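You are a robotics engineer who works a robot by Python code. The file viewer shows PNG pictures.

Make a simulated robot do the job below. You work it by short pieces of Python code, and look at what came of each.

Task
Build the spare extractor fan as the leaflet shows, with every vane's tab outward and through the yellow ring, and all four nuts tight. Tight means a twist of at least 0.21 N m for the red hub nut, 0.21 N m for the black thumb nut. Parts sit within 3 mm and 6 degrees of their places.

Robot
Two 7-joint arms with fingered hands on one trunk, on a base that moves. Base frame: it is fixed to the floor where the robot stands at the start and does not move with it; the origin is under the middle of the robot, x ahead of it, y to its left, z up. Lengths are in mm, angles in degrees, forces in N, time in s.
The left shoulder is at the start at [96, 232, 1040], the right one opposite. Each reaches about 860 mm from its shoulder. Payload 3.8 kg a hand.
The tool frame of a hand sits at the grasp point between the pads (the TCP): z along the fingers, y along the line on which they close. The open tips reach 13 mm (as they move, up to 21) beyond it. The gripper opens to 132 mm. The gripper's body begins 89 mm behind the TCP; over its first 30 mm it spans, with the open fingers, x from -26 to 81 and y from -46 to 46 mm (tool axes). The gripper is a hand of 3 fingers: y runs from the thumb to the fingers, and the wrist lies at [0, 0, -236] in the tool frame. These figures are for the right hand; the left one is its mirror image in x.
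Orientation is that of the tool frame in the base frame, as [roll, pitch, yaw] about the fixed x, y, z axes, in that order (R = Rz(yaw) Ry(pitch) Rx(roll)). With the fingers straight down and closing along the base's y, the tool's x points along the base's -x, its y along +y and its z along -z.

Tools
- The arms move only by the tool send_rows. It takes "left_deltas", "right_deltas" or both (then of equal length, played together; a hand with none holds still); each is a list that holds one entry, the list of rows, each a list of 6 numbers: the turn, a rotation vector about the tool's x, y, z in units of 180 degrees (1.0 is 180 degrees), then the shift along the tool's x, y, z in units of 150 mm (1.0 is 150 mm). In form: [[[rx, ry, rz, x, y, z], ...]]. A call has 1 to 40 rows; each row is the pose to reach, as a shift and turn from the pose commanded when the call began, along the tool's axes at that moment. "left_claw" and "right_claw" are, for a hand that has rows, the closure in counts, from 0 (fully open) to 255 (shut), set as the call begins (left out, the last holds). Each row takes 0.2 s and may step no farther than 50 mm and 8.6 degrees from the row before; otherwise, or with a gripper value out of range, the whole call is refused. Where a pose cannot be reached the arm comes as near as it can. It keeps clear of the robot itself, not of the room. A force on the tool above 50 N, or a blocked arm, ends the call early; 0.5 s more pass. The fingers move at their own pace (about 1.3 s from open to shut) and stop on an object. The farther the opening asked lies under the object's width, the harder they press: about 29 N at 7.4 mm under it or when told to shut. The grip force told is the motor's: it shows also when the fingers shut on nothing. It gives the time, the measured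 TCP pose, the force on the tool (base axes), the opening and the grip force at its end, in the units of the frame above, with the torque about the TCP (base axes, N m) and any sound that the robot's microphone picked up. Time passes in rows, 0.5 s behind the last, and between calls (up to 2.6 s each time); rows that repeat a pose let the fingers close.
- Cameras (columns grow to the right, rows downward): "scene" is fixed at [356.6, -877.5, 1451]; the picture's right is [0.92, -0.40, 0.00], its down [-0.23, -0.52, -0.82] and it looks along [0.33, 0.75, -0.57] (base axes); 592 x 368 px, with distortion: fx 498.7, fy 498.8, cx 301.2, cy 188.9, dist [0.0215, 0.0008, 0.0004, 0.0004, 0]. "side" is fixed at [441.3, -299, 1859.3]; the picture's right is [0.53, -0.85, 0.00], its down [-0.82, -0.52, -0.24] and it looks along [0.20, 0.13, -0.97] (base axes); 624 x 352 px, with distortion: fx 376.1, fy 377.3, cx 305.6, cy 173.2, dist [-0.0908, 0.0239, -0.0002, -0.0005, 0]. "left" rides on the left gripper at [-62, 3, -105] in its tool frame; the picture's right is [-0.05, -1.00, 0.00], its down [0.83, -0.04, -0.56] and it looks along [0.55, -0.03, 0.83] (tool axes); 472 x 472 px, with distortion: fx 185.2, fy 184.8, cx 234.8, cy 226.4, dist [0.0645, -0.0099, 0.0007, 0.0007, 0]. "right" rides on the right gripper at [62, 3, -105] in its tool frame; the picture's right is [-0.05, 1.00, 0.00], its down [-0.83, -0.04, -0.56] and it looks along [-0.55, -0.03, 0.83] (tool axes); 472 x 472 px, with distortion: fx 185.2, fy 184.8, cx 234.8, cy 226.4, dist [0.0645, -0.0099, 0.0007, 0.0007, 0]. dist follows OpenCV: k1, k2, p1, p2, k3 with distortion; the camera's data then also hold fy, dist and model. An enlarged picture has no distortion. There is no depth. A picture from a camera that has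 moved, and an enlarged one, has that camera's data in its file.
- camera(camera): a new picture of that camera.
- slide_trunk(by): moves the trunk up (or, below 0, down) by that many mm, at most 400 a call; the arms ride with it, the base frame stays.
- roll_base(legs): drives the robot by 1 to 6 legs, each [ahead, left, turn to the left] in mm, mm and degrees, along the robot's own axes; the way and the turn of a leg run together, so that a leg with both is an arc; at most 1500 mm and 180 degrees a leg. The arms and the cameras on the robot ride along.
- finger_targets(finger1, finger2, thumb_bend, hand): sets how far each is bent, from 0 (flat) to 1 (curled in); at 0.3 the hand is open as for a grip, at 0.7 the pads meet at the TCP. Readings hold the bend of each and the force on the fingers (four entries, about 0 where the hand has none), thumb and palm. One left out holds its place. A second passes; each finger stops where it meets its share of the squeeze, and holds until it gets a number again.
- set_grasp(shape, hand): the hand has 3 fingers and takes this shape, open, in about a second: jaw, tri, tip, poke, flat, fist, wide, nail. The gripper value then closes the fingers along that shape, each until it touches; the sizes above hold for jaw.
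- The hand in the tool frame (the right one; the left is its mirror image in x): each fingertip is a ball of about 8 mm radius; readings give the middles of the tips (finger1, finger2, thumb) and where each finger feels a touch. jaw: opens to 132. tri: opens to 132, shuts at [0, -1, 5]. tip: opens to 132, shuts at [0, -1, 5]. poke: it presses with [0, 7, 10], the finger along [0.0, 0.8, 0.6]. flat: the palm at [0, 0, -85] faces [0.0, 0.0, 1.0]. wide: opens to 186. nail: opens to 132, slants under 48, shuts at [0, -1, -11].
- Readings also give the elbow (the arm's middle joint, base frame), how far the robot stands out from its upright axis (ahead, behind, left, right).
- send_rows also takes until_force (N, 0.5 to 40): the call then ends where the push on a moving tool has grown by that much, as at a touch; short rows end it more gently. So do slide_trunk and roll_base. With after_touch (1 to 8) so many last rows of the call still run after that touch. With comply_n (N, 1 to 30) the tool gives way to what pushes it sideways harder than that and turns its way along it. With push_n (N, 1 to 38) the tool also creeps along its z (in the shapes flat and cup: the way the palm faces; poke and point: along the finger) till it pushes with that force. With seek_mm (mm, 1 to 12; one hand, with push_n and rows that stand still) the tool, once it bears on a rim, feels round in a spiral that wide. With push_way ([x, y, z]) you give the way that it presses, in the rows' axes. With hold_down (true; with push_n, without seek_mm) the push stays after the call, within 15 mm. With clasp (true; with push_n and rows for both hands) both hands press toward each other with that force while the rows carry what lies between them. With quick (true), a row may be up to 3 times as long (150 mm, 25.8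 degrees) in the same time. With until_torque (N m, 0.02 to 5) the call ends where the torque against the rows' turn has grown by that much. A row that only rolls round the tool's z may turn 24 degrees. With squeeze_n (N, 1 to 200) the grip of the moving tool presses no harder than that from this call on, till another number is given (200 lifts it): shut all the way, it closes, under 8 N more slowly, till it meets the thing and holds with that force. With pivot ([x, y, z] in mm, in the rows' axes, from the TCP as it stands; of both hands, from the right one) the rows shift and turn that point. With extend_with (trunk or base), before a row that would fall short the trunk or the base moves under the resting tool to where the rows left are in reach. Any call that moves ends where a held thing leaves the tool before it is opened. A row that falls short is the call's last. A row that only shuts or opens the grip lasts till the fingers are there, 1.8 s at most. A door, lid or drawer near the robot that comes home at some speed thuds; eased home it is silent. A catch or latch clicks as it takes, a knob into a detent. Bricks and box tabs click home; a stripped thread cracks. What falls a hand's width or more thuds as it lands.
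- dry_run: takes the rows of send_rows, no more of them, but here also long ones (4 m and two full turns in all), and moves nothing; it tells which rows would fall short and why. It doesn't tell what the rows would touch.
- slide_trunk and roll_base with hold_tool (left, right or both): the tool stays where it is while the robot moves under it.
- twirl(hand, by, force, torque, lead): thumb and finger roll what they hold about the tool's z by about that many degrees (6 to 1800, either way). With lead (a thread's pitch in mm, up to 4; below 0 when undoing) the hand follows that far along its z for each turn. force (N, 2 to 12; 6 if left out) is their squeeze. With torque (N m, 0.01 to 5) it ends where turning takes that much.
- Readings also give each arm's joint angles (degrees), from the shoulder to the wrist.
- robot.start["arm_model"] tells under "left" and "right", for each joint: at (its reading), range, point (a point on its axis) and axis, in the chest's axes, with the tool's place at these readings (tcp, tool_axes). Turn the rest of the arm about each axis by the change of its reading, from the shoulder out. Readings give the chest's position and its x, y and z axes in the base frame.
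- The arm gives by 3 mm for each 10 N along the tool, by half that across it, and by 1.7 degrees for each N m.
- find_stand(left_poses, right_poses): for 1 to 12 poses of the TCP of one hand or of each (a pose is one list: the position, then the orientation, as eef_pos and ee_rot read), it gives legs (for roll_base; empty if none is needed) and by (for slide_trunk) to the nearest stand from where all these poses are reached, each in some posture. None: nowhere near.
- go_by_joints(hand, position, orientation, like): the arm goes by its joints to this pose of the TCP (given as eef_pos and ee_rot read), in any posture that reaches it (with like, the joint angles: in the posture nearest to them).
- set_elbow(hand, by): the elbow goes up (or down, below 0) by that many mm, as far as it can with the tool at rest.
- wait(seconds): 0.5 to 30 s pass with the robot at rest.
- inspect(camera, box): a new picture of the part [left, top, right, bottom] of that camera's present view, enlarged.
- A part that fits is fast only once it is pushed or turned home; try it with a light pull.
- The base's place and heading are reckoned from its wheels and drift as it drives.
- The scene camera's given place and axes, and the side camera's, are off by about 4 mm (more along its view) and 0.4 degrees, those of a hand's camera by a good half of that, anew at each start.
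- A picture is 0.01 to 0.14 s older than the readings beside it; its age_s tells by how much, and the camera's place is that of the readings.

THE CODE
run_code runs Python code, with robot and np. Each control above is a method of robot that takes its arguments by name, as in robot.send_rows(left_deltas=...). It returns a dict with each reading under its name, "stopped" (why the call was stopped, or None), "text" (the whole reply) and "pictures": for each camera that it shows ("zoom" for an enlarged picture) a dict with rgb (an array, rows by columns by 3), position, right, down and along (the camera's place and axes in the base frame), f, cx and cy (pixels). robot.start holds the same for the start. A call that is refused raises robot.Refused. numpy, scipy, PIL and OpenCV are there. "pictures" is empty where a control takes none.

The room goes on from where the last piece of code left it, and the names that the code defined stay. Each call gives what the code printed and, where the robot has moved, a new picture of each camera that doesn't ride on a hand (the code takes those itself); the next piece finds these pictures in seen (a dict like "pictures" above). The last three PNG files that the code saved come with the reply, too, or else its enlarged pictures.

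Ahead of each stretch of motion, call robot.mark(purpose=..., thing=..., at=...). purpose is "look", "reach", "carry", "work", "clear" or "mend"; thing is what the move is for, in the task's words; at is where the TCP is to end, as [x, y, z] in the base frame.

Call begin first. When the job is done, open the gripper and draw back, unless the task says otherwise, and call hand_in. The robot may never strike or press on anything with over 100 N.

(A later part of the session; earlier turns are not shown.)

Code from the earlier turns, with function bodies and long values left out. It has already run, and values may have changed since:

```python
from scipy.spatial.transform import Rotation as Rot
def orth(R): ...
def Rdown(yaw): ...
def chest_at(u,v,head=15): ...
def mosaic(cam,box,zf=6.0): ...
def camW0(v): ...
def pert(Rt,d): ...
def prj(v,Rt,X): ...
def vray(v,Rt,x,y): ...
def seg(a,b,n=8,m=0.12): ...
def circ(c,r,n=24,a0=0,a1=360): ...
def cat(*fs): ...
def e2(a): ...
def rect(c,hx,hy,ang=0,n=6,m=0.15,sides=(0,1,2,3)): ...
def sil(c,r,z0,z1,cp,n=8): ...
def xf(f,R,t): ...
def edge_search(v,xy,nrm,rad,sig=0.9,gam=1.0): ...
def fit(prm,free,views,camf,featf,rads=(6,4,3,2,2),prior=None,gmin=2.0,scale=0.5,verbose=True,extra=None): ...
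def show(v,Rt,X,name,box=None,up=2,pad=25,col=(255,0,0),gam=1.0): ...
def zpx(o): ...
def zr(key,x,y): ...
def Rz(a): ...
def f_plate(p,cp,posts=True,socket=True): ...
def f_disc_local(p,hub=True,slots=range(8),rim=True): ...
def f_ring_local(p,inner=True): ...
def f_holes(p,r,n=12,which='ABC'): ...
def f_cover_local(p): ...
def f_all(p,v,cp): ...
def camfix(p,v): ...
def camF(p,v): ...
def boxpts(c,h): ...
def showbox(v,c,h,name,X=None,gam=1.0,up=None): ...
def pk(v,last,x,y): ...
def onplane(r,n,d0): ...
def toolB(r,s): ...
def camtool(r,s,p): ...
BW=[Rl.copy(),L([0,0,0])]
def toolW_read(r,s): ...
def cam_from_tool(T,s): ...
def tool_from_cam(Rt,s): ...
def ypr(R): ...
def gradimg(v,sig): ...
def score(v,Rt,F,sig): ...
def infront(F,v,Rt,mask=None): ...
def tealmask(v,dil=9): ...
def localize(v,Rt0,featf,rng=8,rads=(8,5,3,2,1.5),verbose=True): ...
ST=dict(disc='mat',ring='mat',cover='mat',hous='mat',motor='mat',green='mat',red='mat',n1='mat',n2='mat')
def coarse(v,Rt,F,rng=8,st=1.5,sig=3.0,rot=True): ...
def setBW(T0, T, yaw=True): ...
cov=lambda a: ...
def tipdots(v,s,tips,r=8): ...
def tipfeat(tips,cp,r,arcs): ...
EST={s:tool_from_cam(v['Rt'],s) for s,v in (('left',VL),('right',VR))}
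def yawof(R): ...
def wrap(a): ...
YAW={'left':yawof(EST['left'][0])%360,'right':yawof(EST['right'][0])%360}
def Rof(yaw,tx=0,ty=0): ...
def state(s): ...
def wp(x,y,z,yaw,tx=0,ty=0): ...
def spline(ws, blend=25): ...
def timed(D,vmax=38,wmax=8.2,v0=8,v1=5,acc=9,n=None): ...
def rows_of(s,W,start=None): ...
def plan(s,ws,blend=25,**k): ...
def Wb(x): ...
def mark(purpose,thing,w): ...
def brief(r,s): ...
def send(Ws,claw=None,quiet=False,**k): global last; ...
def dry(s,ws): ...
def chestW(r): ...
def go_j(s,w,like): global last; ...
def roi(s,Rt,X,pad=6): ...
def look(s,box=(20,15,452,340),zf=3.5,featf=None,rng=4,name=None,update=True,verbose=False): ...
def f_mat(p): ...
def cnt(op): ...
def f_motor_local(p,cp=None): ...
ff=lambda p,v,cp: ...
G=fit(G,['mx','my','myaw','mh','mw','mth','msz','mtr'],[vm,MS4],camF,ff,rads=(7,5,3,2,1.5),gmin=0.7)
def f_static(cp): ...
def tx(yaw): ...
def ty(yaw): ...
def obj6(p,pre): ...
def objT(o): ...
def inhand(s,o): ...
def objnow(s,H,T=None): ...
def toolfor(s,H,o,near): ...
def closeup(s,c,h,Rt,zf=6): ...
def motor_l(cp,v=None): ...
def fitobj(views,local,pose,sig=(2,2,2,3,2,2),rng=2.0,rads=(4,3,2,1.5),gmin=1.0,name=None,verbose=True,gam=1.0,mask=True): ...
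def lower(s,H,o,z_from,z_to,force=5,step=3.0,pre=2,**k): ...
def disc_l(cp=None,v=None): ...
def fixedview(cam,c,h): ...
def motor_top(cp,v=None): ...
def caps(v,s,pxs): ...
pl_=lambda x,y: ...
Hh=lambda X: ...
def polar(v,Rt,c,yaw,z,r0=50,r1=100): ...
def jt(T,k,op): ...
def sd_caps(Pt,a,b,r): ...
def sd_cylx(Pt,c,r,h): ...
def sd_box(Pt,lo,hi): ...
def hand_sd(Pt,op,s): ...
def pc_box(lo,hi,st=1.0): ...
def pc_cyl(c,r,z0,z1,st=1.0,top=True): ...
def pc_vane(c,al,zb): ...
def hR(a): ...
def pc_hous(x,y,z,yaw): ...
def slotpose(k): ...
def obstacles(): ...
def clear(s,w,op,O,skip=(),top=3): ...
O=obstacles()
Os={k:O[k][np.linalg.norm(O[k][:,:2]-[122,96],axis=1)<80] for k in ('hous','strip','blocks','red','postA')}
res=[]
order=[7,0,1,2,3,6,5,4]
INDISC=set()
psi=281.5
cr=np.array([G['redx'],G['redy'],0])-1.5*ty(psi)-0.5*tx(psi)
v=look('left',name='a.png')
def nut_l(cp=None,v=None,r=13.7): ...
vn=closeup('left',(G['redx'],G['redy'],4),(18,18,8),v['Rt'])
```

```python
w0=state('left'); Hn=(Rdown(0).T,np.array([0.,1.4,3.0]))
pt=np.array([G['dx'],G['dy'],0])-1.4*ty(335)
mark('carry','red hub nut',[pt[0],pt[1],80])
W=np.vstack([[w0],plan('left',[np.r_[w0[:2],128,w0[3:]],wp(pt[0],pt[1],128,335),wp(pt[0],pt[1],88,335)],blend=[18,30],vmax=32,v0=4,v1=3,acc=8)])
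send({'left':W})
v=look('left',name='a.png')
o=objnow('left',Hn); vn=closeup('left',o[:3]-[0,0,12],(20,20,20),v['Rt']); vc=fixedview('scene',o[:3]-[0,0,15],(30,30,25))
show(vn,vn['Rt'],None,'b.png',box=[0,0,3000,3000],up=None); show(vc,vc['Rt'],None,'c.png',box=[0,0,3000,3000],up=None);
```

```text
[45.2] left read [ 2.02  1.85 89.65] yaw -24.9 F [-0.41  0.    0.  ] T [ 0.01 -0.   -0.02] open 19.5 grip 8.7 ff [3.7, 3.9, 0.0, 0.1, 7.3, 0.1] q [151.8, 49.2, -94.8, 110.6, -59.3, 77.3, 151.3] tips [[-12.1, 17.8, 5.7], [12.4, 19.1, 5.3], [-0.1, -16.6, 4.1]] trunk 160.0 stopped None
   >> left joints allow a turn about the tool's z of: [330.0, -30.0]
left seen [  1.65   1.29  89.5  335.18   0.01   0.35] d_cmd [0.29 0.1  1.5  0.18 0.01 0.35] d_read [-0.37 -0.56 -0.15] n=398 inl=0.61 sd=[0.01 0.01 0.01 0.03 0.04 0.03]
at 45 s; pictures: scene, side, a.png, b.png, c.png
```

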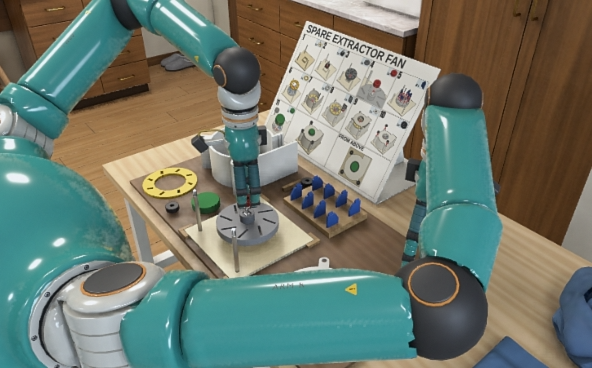

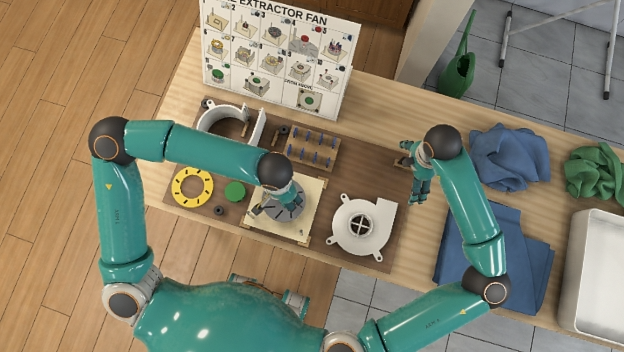

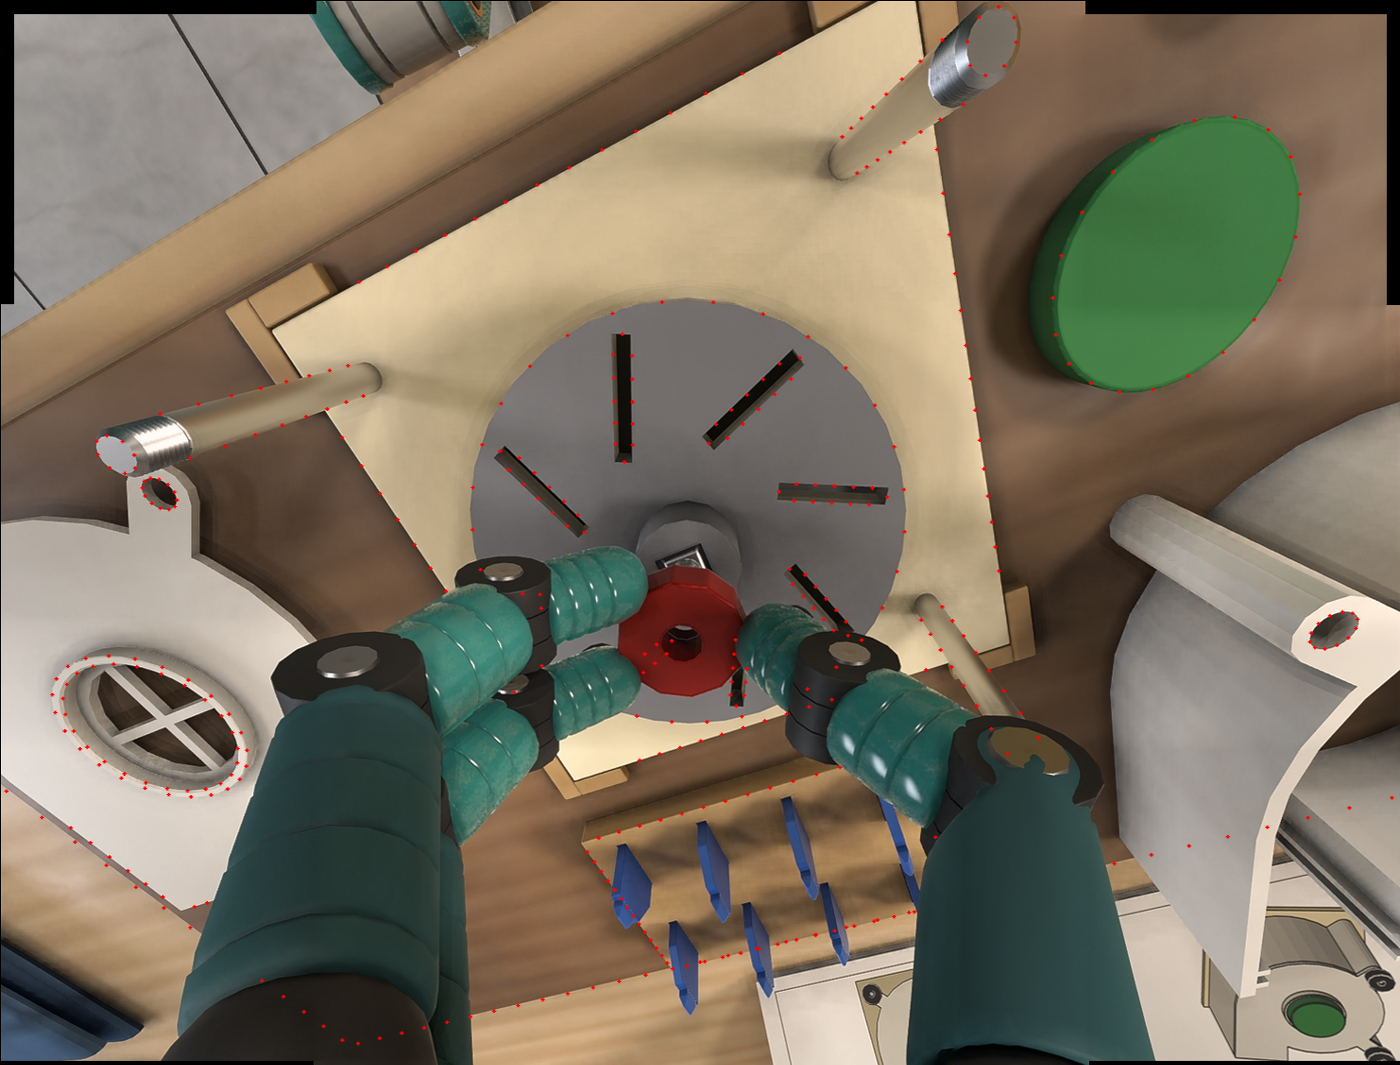

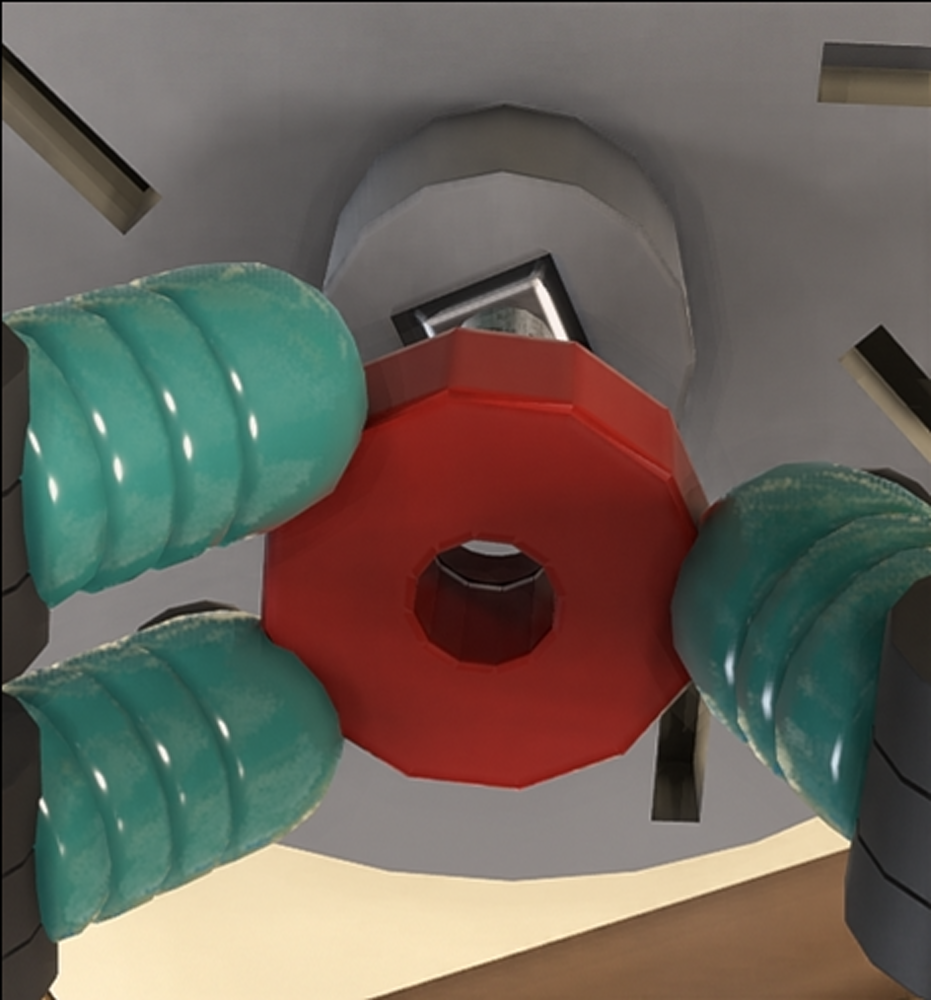

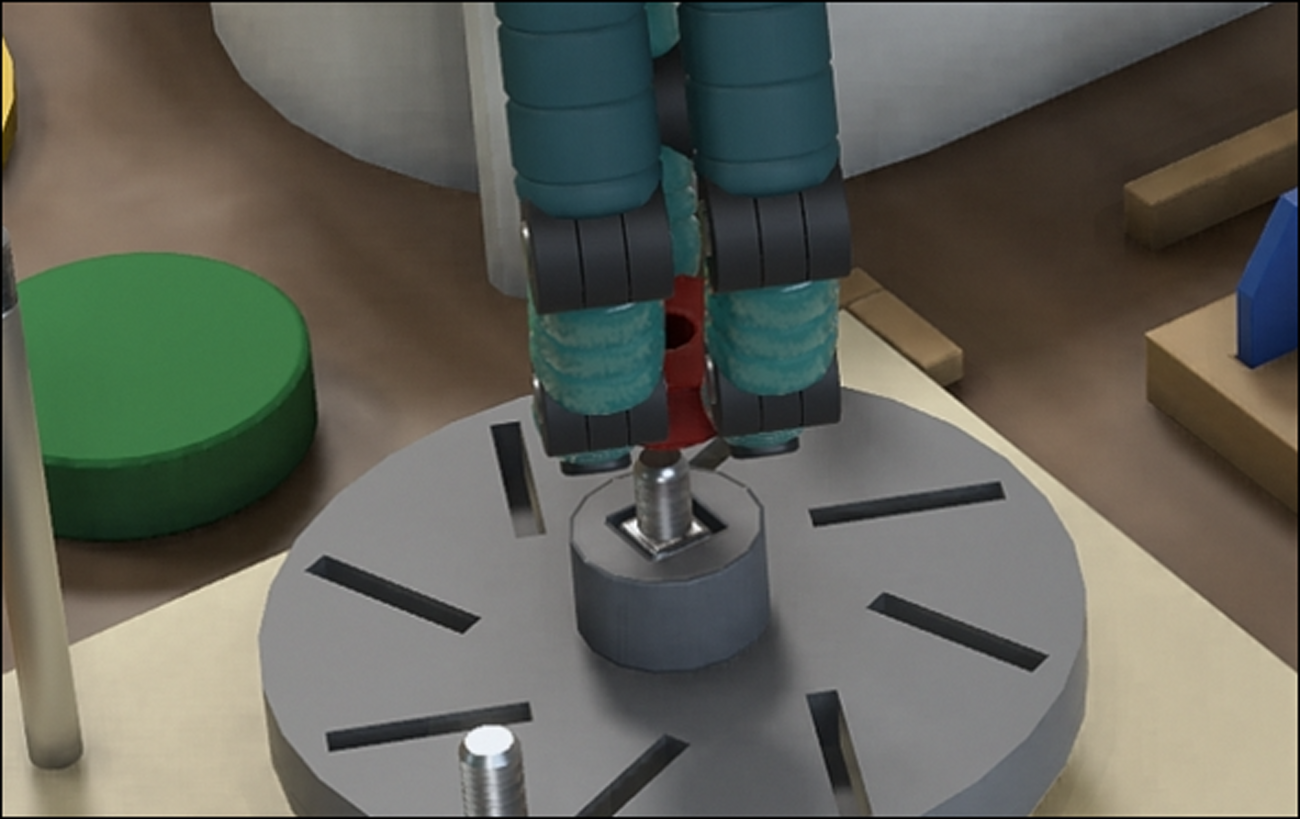

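```python
G.update(nR=14.0,nH=10.6)
def nut_l(cp,v=None):
    fs=[circ([0,0,0],G['nhr'],16)]
    for k in range(12):
        a,b=e2(30*k-15)*G['nR'],e2(30*k+15)*G['nR']; fs.append(seg(a-[0,0,.3],b-[0,0,.3],3,0.25))
        if e2(30*k)@(cp-e2(30*k)*13.5)>0.25*np.linalg.norm(cp[:2]): fs.append(seg(a-[0,0,G['nH']],b-[0,0,G['nH']],3,0.25))
    return cat(*fs)
def fitnut(views,o,sig=(2,2,1.5,5,1.5,1.5),name=None,rng=2.0):
    v=views[0]; best=[]
    for yaw in range(0,30,3):
        for a in np.arange(-rng,rng+.01,0.5):
            for b in np.arange(-rng,rng+.01,0.5):
                R,t=objT([o[0]+a,o[1]+b,o[2],yaw,o[4],o[5]]); best.append((score(v,v['Rt'],xf(nut_l(R.T@(v['Rt'][1]-t)),R,t),2.5),yaw,a,b))
    _,yaw,a,b=max(best); return fitobj(views,nut_l,[o[0]+a,o[1]+b,o[2],yaw,o[4],o[5]],sig=sig,rng=1.2,name=name,gam=0.7,gmin=0.7)
vr=look('right',box=(100,120,380,380),zf=5,update=True)
vr2=closeup('right',(0,0,68),(25,25,25),vr['Rt'])
def stud_l(cp,v=None): return cat(circ([0,0,0],2.95,12),sil([0,0],4,-10,-3,cp,6))
osh=fitobj([vc,vr2],stud_l,[0.6,-0.2,64.1,0,0,0],sig=(1,1,.3,.01,.01,.01),rng=0.8); print(osh)
on=fitnut([vn,vr2,vc],o,name=['a.png','b.png']); Hn=inhand('left',on); print(on,Hn[1])
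```

```text
right seen [ 150.02 -291.2   102.16  296.74    0.3     0.01] d_cmd [ 0.02  0.42 -0.03 -0.06 -0.07 -0.06] d_read [ 0.22 -0.04  0.12] n=515 inl=0.64 sd=[0.01 0.01 0.01 0.07 0.04 0.05]
[('scene', 23, 24, 0.27), ('right', 24, 24, 0.51)]
ox=0.43(0.04) oy=0.02(0.08) oz=64.22(0.05) oyaw=-0.00(0.01) otx=0.00(0.01) oty=-0.00(0.01)
[ 0.43  0.02 64.22 -0.    0.   -0.  ]
[('left', 47, 53, 0.43), ('right', 31, 37, 0.57), ('scene', 24, 31, 0.57)]
ox=1.72(0.03) oy=-1.20(0.02) oz=85.88(0.03) oyaw=2.41(0.59) otx=-0.11(0.19) oty=0.35(0.21)
[ 1.72 -1.2  85.88  2.41 -0.11  0.35] [1.13 2.23 3.62]
at 45 s; pictures: a.png, b.png
```

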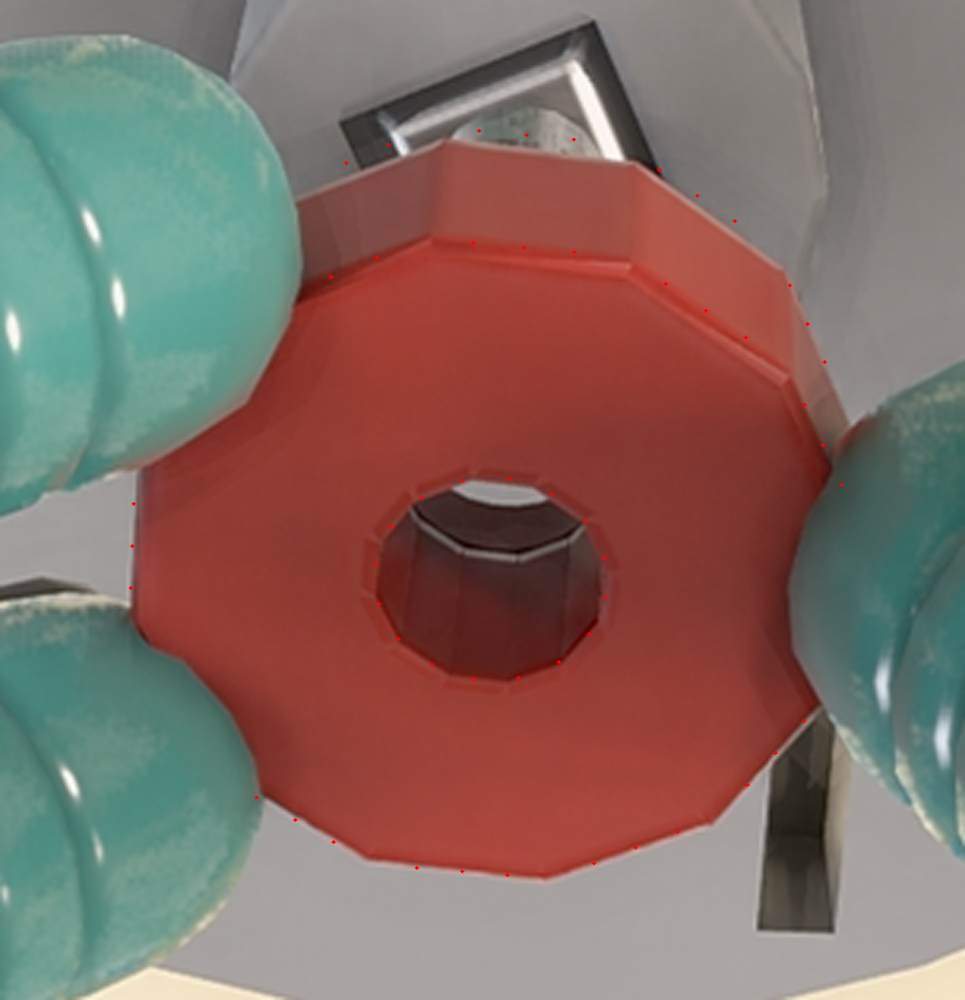

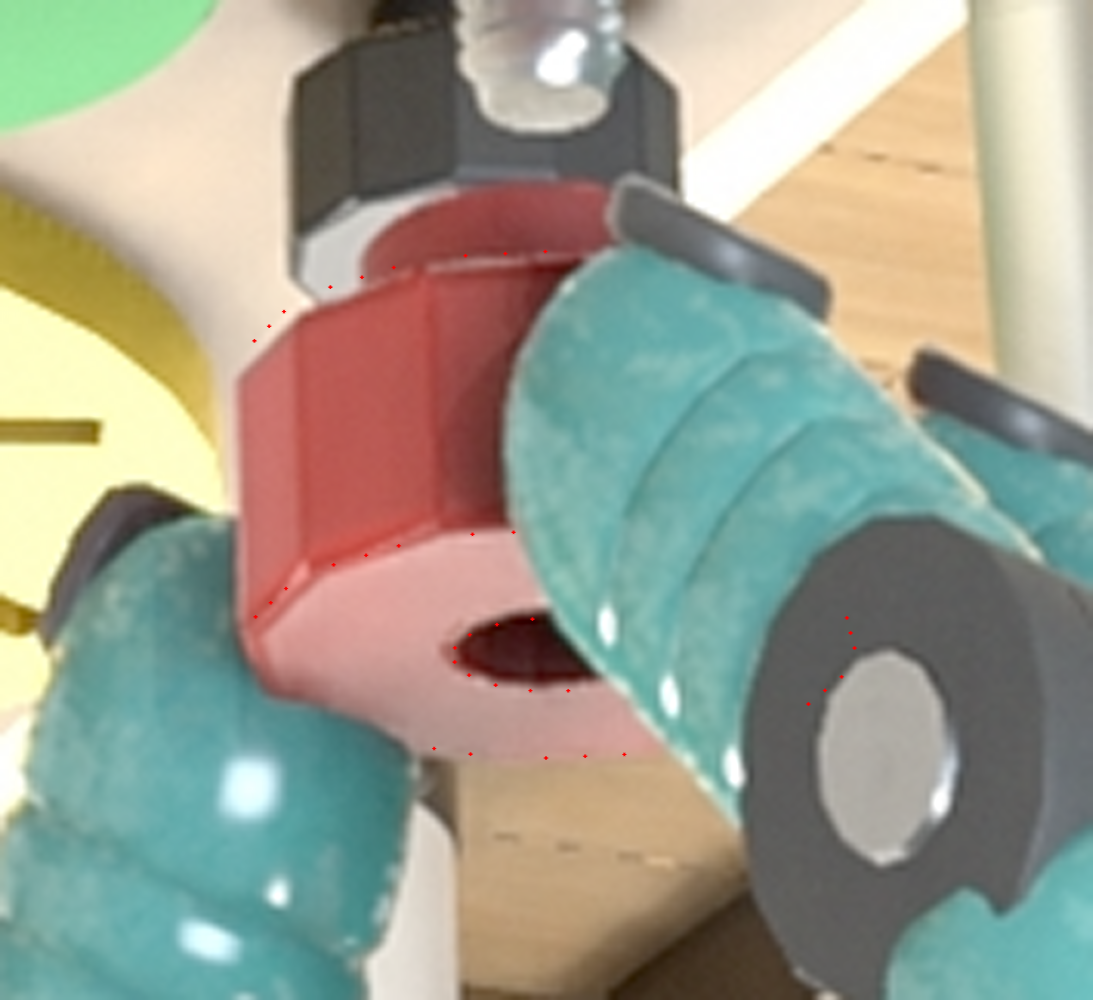

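```python
G['nH']=9.8
on=fitnut([vn,vr2,vc],on,rng=1.0); Hn=inhand('left',on); print(on,Hn[1])
lower('left',Hn,[osh[0],osh[1],0,on[3],0,0],82.5,70,force=3,step=1.5)
v=look('left'); o=objnow('left',Hn); print(o)
vn=closeup('left',o[:3]-[0,0,12],(20,20,20),v['Rt']); vr2=closeup('right',(0,0,68),(25,25,25),vr['Rt'])
on=fitobj([vn,vr2],nut_l,o,sig=(1,1,1.5,5,1.5,1.5),rng=1.2,name=['a.png','b.png'],gam=0.7,gmin=0.7)
```

```text
[('left', 47, 53, 0.44), ('right', 32, 37, 0.28), ('scene', 23, 30, 0.75)]
ox=1.74(0.02) oy=-1.28(0.02) oz=85.67(0.03) oyaw=1.82(0.57) otx=0.88(0.19) oty=-0.97(0.18)
[ 1.74 -1.28 85.67  1.82  0.88 -0.97] [1.18 2.29 3.83]
[48.2] left read [ 0.87  2.57 73.65] yaw -24.9 F [-0.45  0.64  1.9 ] T [ 0.05  0.01 -0.01] open 20.5 grip 10.1 ff [4.8, 4.6, 0.1, 0.0, 8.8, 0.0] q [150.0, 49.7, -95.2, 111.8, -60.4, 75.3, 151.5] tips [[-12.1, 17.2, 4.3], [11.5, 17.9, 5.4], [-0.2, -17.2, 3.7]] trunk 159.0 stopped stopped in row 11 (left hand): the force on the tool changed by as much as was asked; the commanded pose now lies on the row's line, as far along as the tool got
   >> left joints allow a turn about the tool's z of: [330.0, -30.0] | stopped in row 11 (left hand): the force on the tool changed by as much as was asked; the commanded pose now lies on the row's line, as far along as the tool got
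left seen [  0.04   2.14  75.35 335.11  -0.97   1.17] d_cmd [-0.82 -0.43  1.71 -0.02  0.   -0.05] d_read [-0.82 -0.43  1.71] n=374 inl=0.67 sd=[0.01 0.01 0.01 0.03 0.03 0.03]
[ 0.08 -0.5  71.57  1.76 -0.1  -0.15]
[('left', 50, 52, 0.45), ('right', 31, 37, 0.3)]
ox=0.53(0.02) oy=0.19(0.02) oz=72.25(0.03) oyaw=1.14(0.59) otx=-0.44(0.22) oty=0.68(0.21)
at 48 s; pictures: scene, side, a.png, b.png
```

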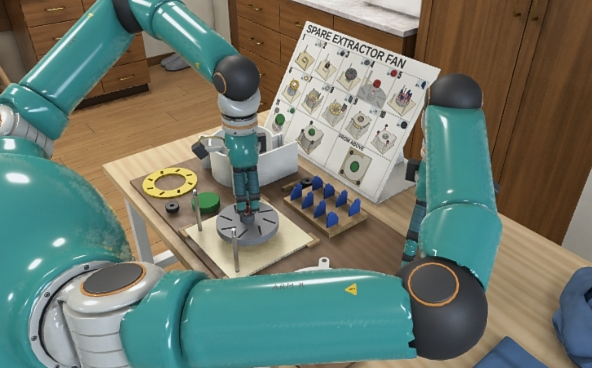

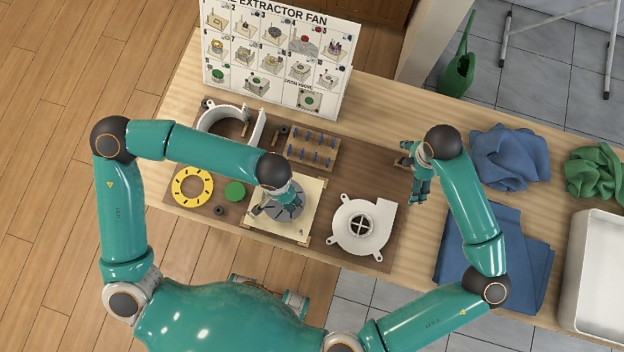

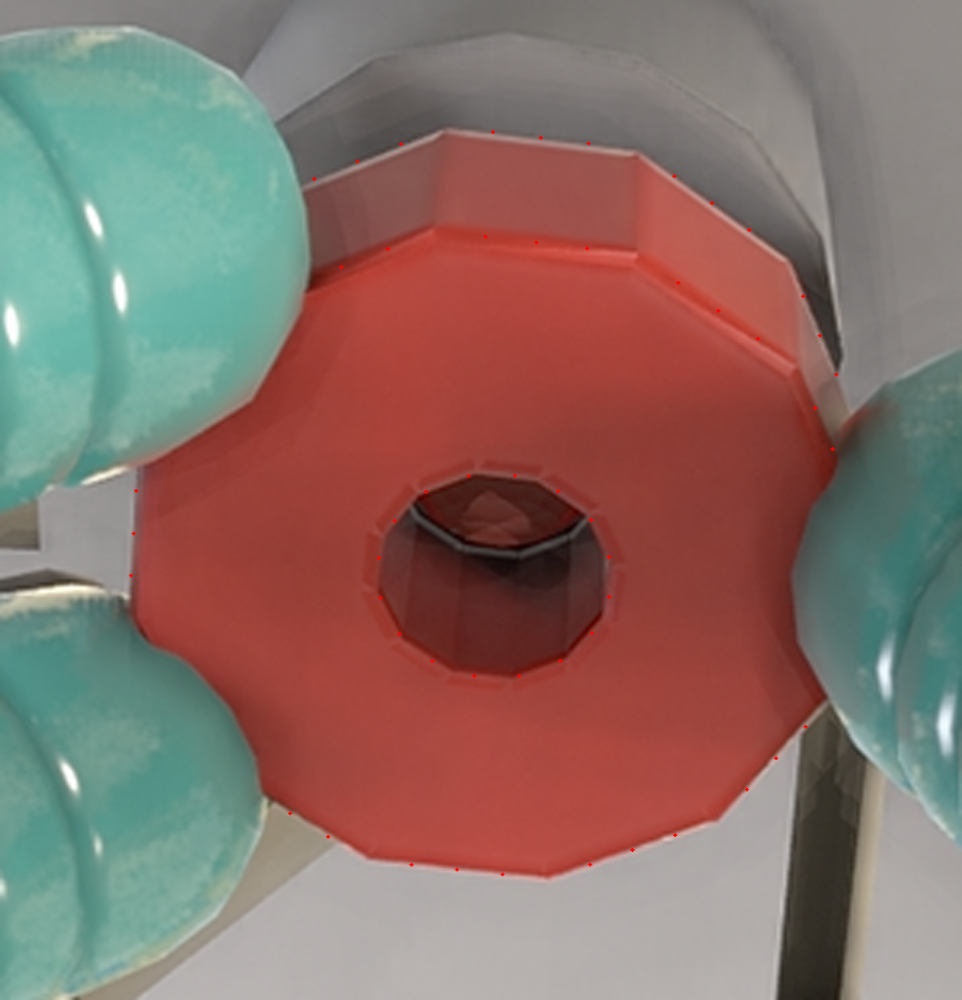

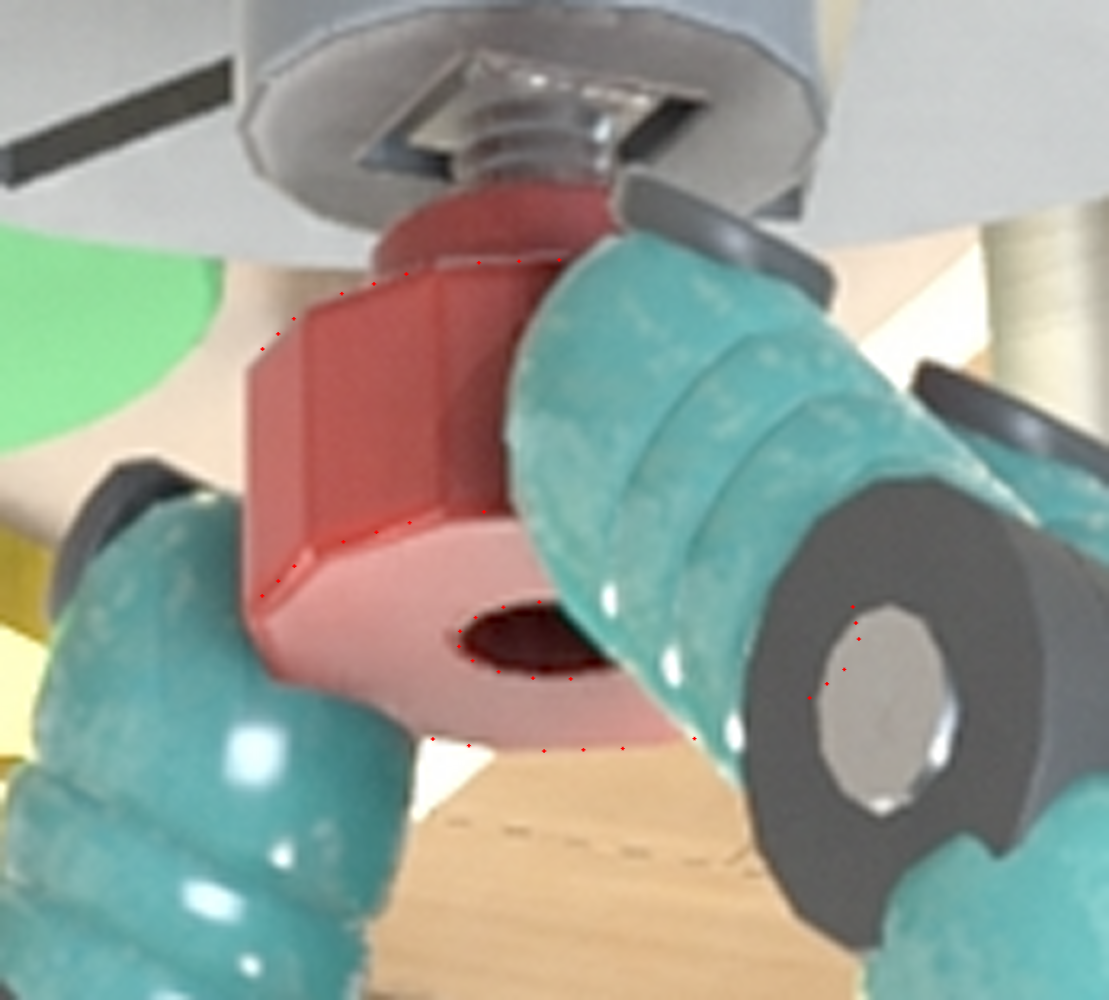

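```python
def roll_rows(s,deg,step=22.,first_fix=None,dz=0.,ramp=True):
    # rows that roll about the tool's z (clockwise from above for deg>0)
    n=int(np.ceil(abs(deg)/step))+(1 if ramp else 0)
    wts=np.ones(n); 
    if ramp and n>3: wts[0]=wts[-1]=0.5
    a=np.cumsum(wts)/wts.sum()*deg; R1=np.eye(3) if first_fix is None else first_fix[0]; t1=np.zeros(3) if first_fix is None else first_fix[1]
    rows=[]; prev=np.zeros(3)
    for x in ([0.] if first_fix is not None else [])+list(a):
        rv=Rot.from_matrix(R1@Rz(x)).as_rotvec(); nn=np.linalg.norm(rv)
        if nn>1e-9: rv=min((rv/nn*(nn+2*np.pi*k) for k in(-1,0,1)),key=lambda q:np.linalg.norm(q-prev))
        prev=rv; rows.append([float(q) for q in np.r_[rv/np.pi,(t1+R1@[0,0,dz*x/deg])/150]])
    return rows
w0=state('left'); R0=EST['left'][0]; fix=(R0.T@Rdown(w0[3]),np.zeros(3))
rows=roll_rows('left',315,first_fix=fix); print(np.round(np.array(rows)[:,:3]*180,1))
mark('work','red hub nut',w0)
try:
    r=robot.send_rows(left_deltas=[rows],pivot=[0.3,1.8,6.0],push_n=3,until_torque=0.25,squeeze_n=18); last=r; brief(r,'left')
except robot.Refused as e: print('refused',e)
```

```text
[[  1.4   0.7   0. ]
 [  1.4   0.5  10.5]
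 [  1.5   0.3  31.5]
 [  1.6  -0.   52.5]
 [  1.6  -0.3  73.5]
 [  1.6  -0.6  94.5]
 [  1.5  -1.  115.5]
 [  1.4  -1.3 136.5]
 [  1.3  -1.7 157.5]
 [  1.   -2.1 178.5]
 [  0.7  -2.6 199.5]
 [  0.3  -3.1 220.5]
 [ -0.4  -3.7 241.5]
 [ -1.3  -4.5 262.5]
 [ -2.7  -5.4 283.4]
 [ -5.2  -6.9 304.4]
 [ -7.3  -8.1 314.8]]
[52.3] left read [-0.4   1.66 73.45] yaw 20.0 F [-1.84 -1.9   2.6 ] T [-0.01 -0.02  0.03] open 20.5 grip 18.2 ff [10.0, 9.3, 0.0, 0.0, 16.2, 0.0] q [119.5, 41.6, -56.8, 112.0, -79.3, 105.8, -151.5] tips [[-12.1, 17.2, 4.3], [12.4, 16.8, 3.8], [0.9, -16.3, 3.9]] trunk 159.0 stopped None
   >> left joints allow a turn about the tool's z of: [20.0, -340.0]
at 52 s; pictures: scene, side
```

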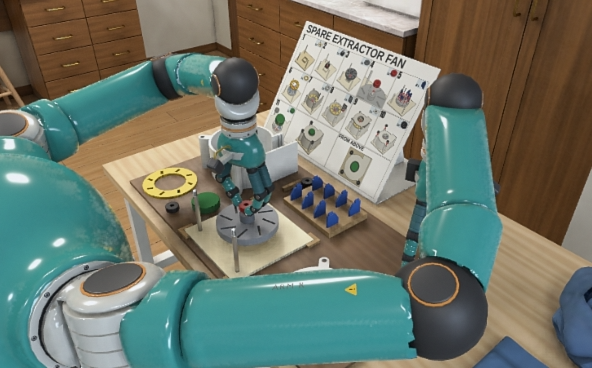

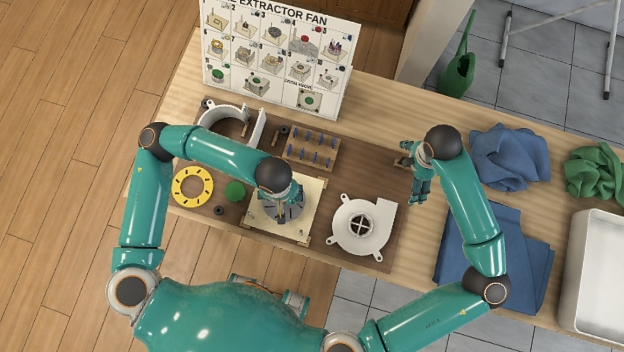

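```python
def sync(s,yaw):
    EST[s]=toolW_read(last,s); YAW[s]=yaw
sync('left',20)
v=look('left',name='c.png')
Hn0=(Rdown(0).T,np.array([1.2,2.0,3.1])); o=objnow('left',Hn0); o[4:]=0
vn=closeup('left',o[:3]-[0,0,12],(20,20,20),v['Rt']); vr2=closeup('right',(0,0,62),(25,25,20),vr['Rt']); vc=fixedview('scene',(0,0,62),(25,25,20))
on=fitnut([vn,vc,vr2],o,sig=(2,2,1.5,5,.3,.3),name=[None,'a.png','b.png']); print(on,inhand('left',on)[1])
```

```text
left seen [-1.02  1.51 73.85 20.05 -0.07  0.  ] d_cmd [-0.62 -0.15  0.4   0.03 -0.07  0.  ] d_read [-0.62 -0.15  0.4 ] n=388 inl=0.62 sd=[0.01 0.01 0.01 0.04 0.04 0.04]
[('left', 46, 48, 0.42), ('scene', 35, 42, 0.45), ('right', 37, 46, 0.52)]
ox=0.63(0.02) oy=0.31(0.02) oz=71.25(0.04) oyaw=17.69(0.58) otx=-0.54(0.17) oty=0.55(0.15)
[ 0.63  0.31 71.25 17.69 -0.54  0.55] [1.15 1.7  2.6 ]
at 52 s; pictures: c.png, a.png, b.png
```

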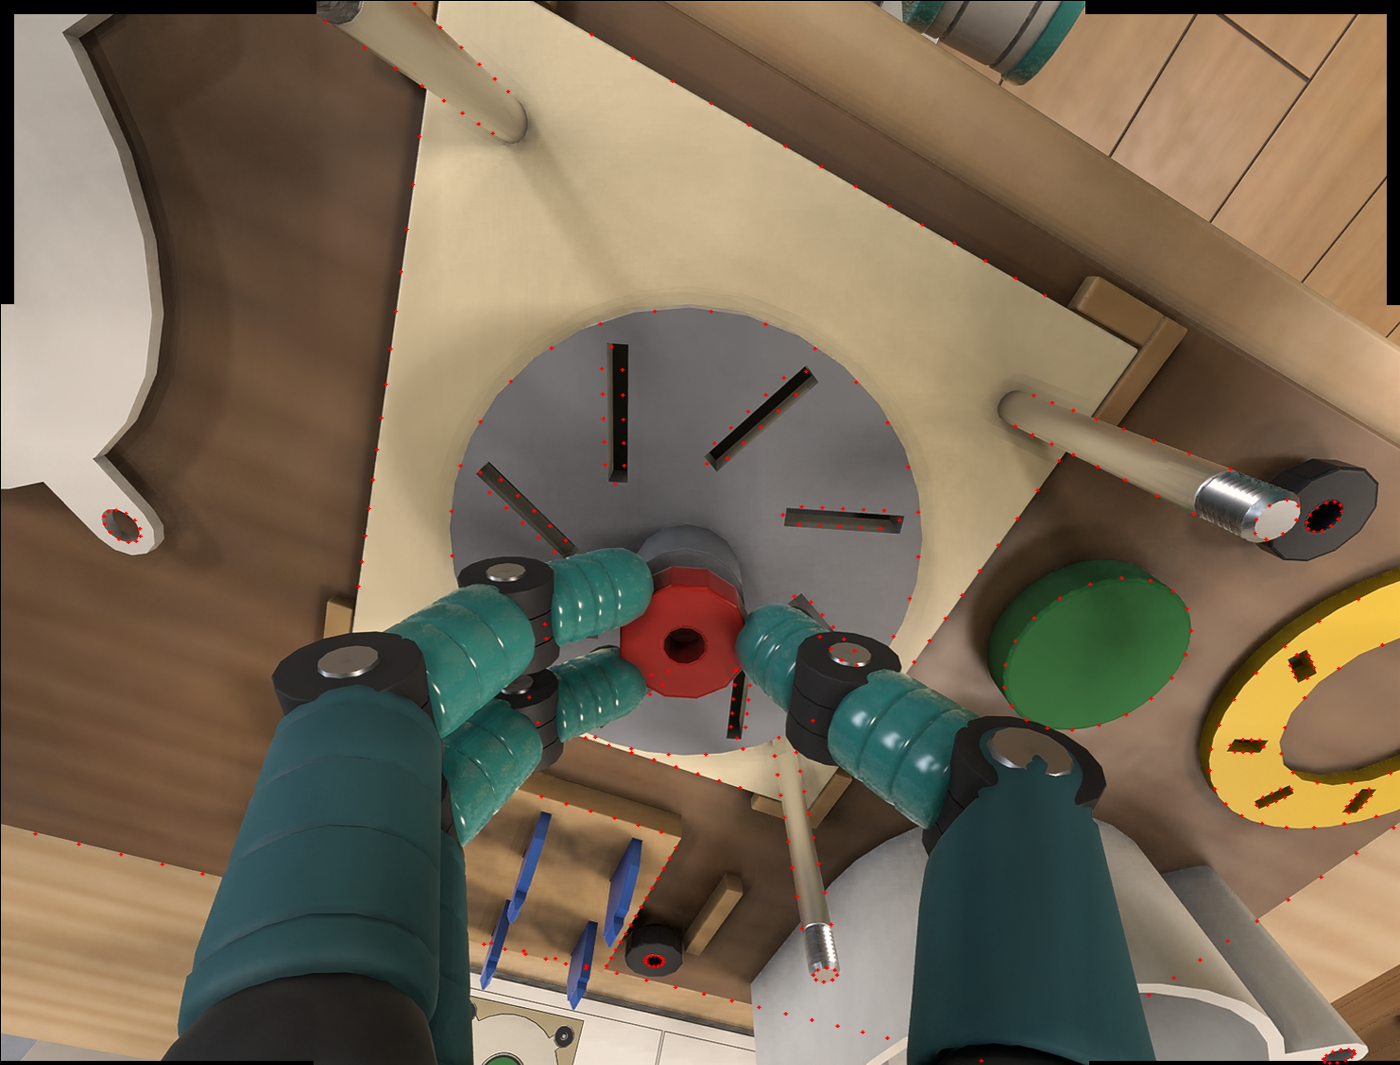

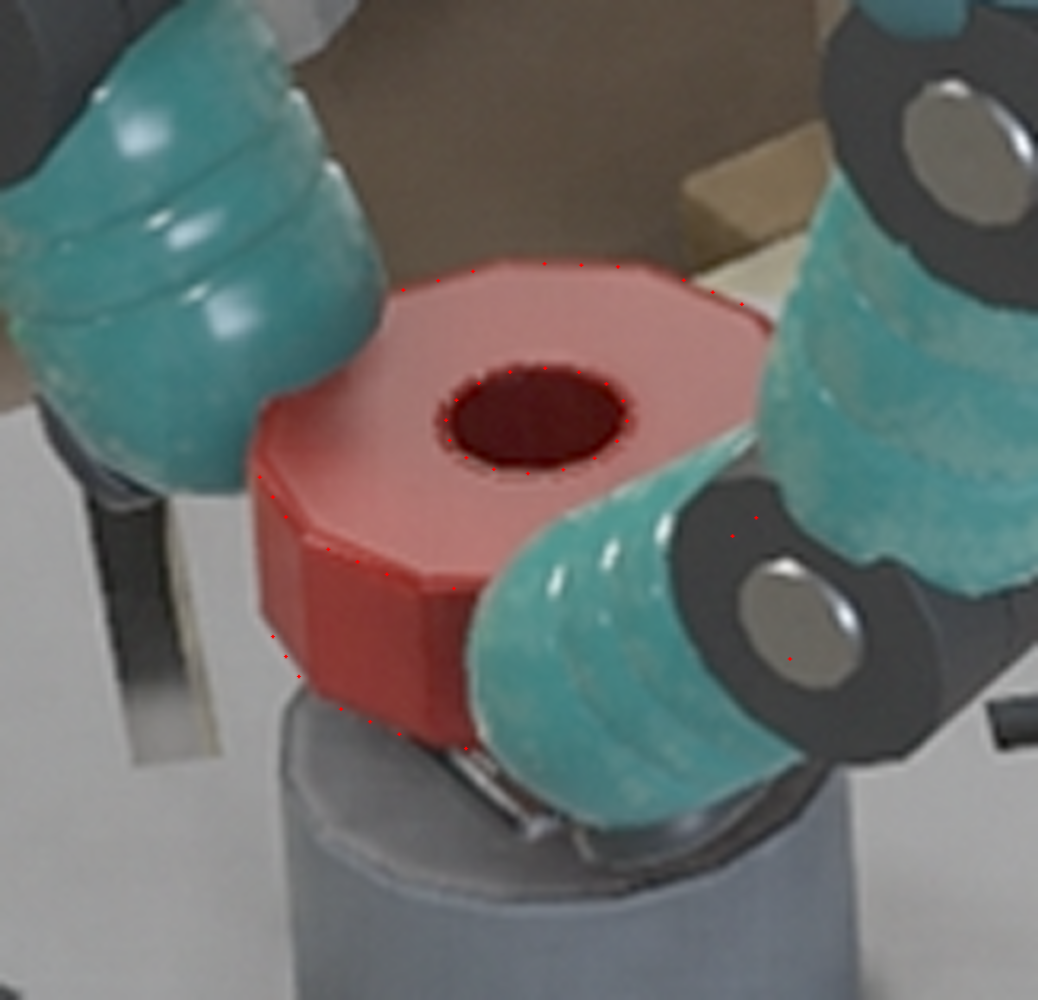

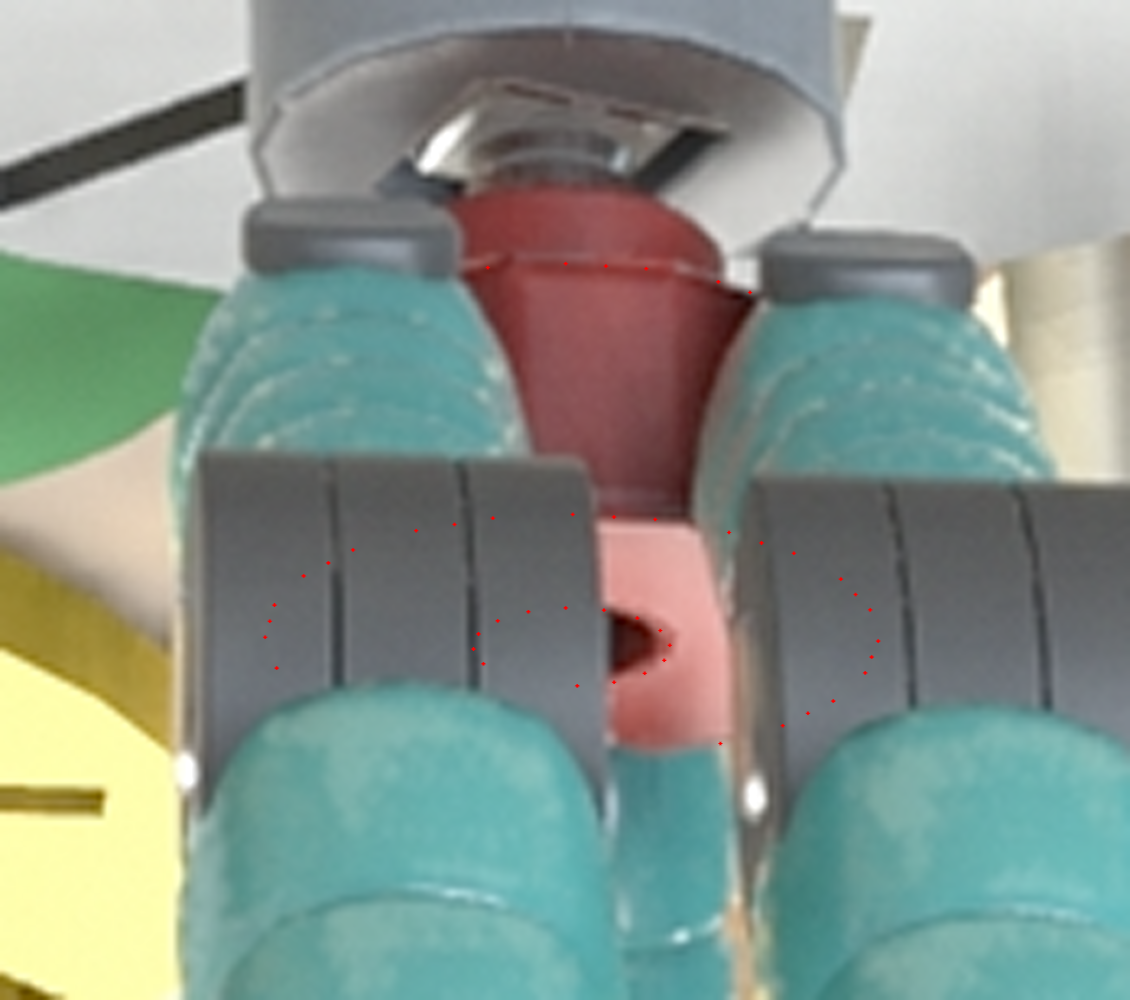

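```python
PIV=[0.3,1.8,6.0]
def rawsend(s,rows,claw=None,**k):
    global last
    a={s+'_deltas':[rows]}
    if claw is not None: a[s+'_claw']=int(claw)
    last=robot.send_rows(**a,**k); return last
def short(r,s):
    T=toolW_read(r,s); known=('clock','left','right','trunk','robot x','stands','chest')
    ex=[l for l in r['text'].split('\n') if not l.startswith(known)]
    print(f"[{r['clock']}] z {T[1]} yaw {yawof(T[0]):.1f} F {BW[0]@np.array(r[s+'_wrist_force'])} Tz {r[s+'_torque'][2]} open {r[s+'_opening']} ff {r[s+'_finger forces']} q7 {r[s+'_joint angles'][6]}",ex)
def back(s,deg,dz=0.,op=29):
    z=[0.]*6; rows=[z]+roll_rows(s,-deg,23.5,dz=dz); r=rawsend(s,rows,cnt(op),pivot=PIV); short(r,s); return r
def fwd(s,deg,sq=10,tq=0.12,pitch=1.25):
    z=[0.]*6; rows=[z]*2+roll_rows(s,deg,23.5,dz=pitch*deg/360); r=rawsend(s,rows,255,pivot=PIV,squeeze_n=sq,until_torque=tq); short(r,s); return r
back('left',317,dz=2.0)
r=fwd('left',317)
sync('left',20); vc=fixedview('scene',(0,0,62),(25,25,20)); vr2=closeup('right',(0,0,62),(25,25,20),vr['Rt'])
on=fitnut([vc,vr2],[0.6,0.2,70.1,0,0,0],sig=(.7,.7,1,10,.1,.1),name=['a.png','b.png'],rng=0.5); print(on)
```

```text
[56.6] z [ 2.86  2.67 68.05] yaw -22.7 F [-0.08 -0.7  -0.2 ] Tz -0.03 open 28.3 ff [0.0, 0.0, 0.0, 0.1, 0.0, 0.1] q7 154.4 []
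[60.7] z [-0.07  3.33 69.35] yaw 20.1 F [-1.03  0.79  0.6 ] Tz 0.01 open 19.0 ff [6.2, 5.6, 0.0, 0.0, 10.9, 0.0] q7 -152.4 []
[('scene', 39, 46, 0.24), ('right', 20, 25, 0.66)]
ox=0.80(0.06) oy=0.30(0.12) oz=70.10(0.07) oyaw=1.79(1.55) otx=-0.05(0.10) oty=0.02(0.10)
[ 0.8   0.3  70.1   1.79 -0.05  0.02]
at 61 s; pictures: scene, side, a.png, b.png
```

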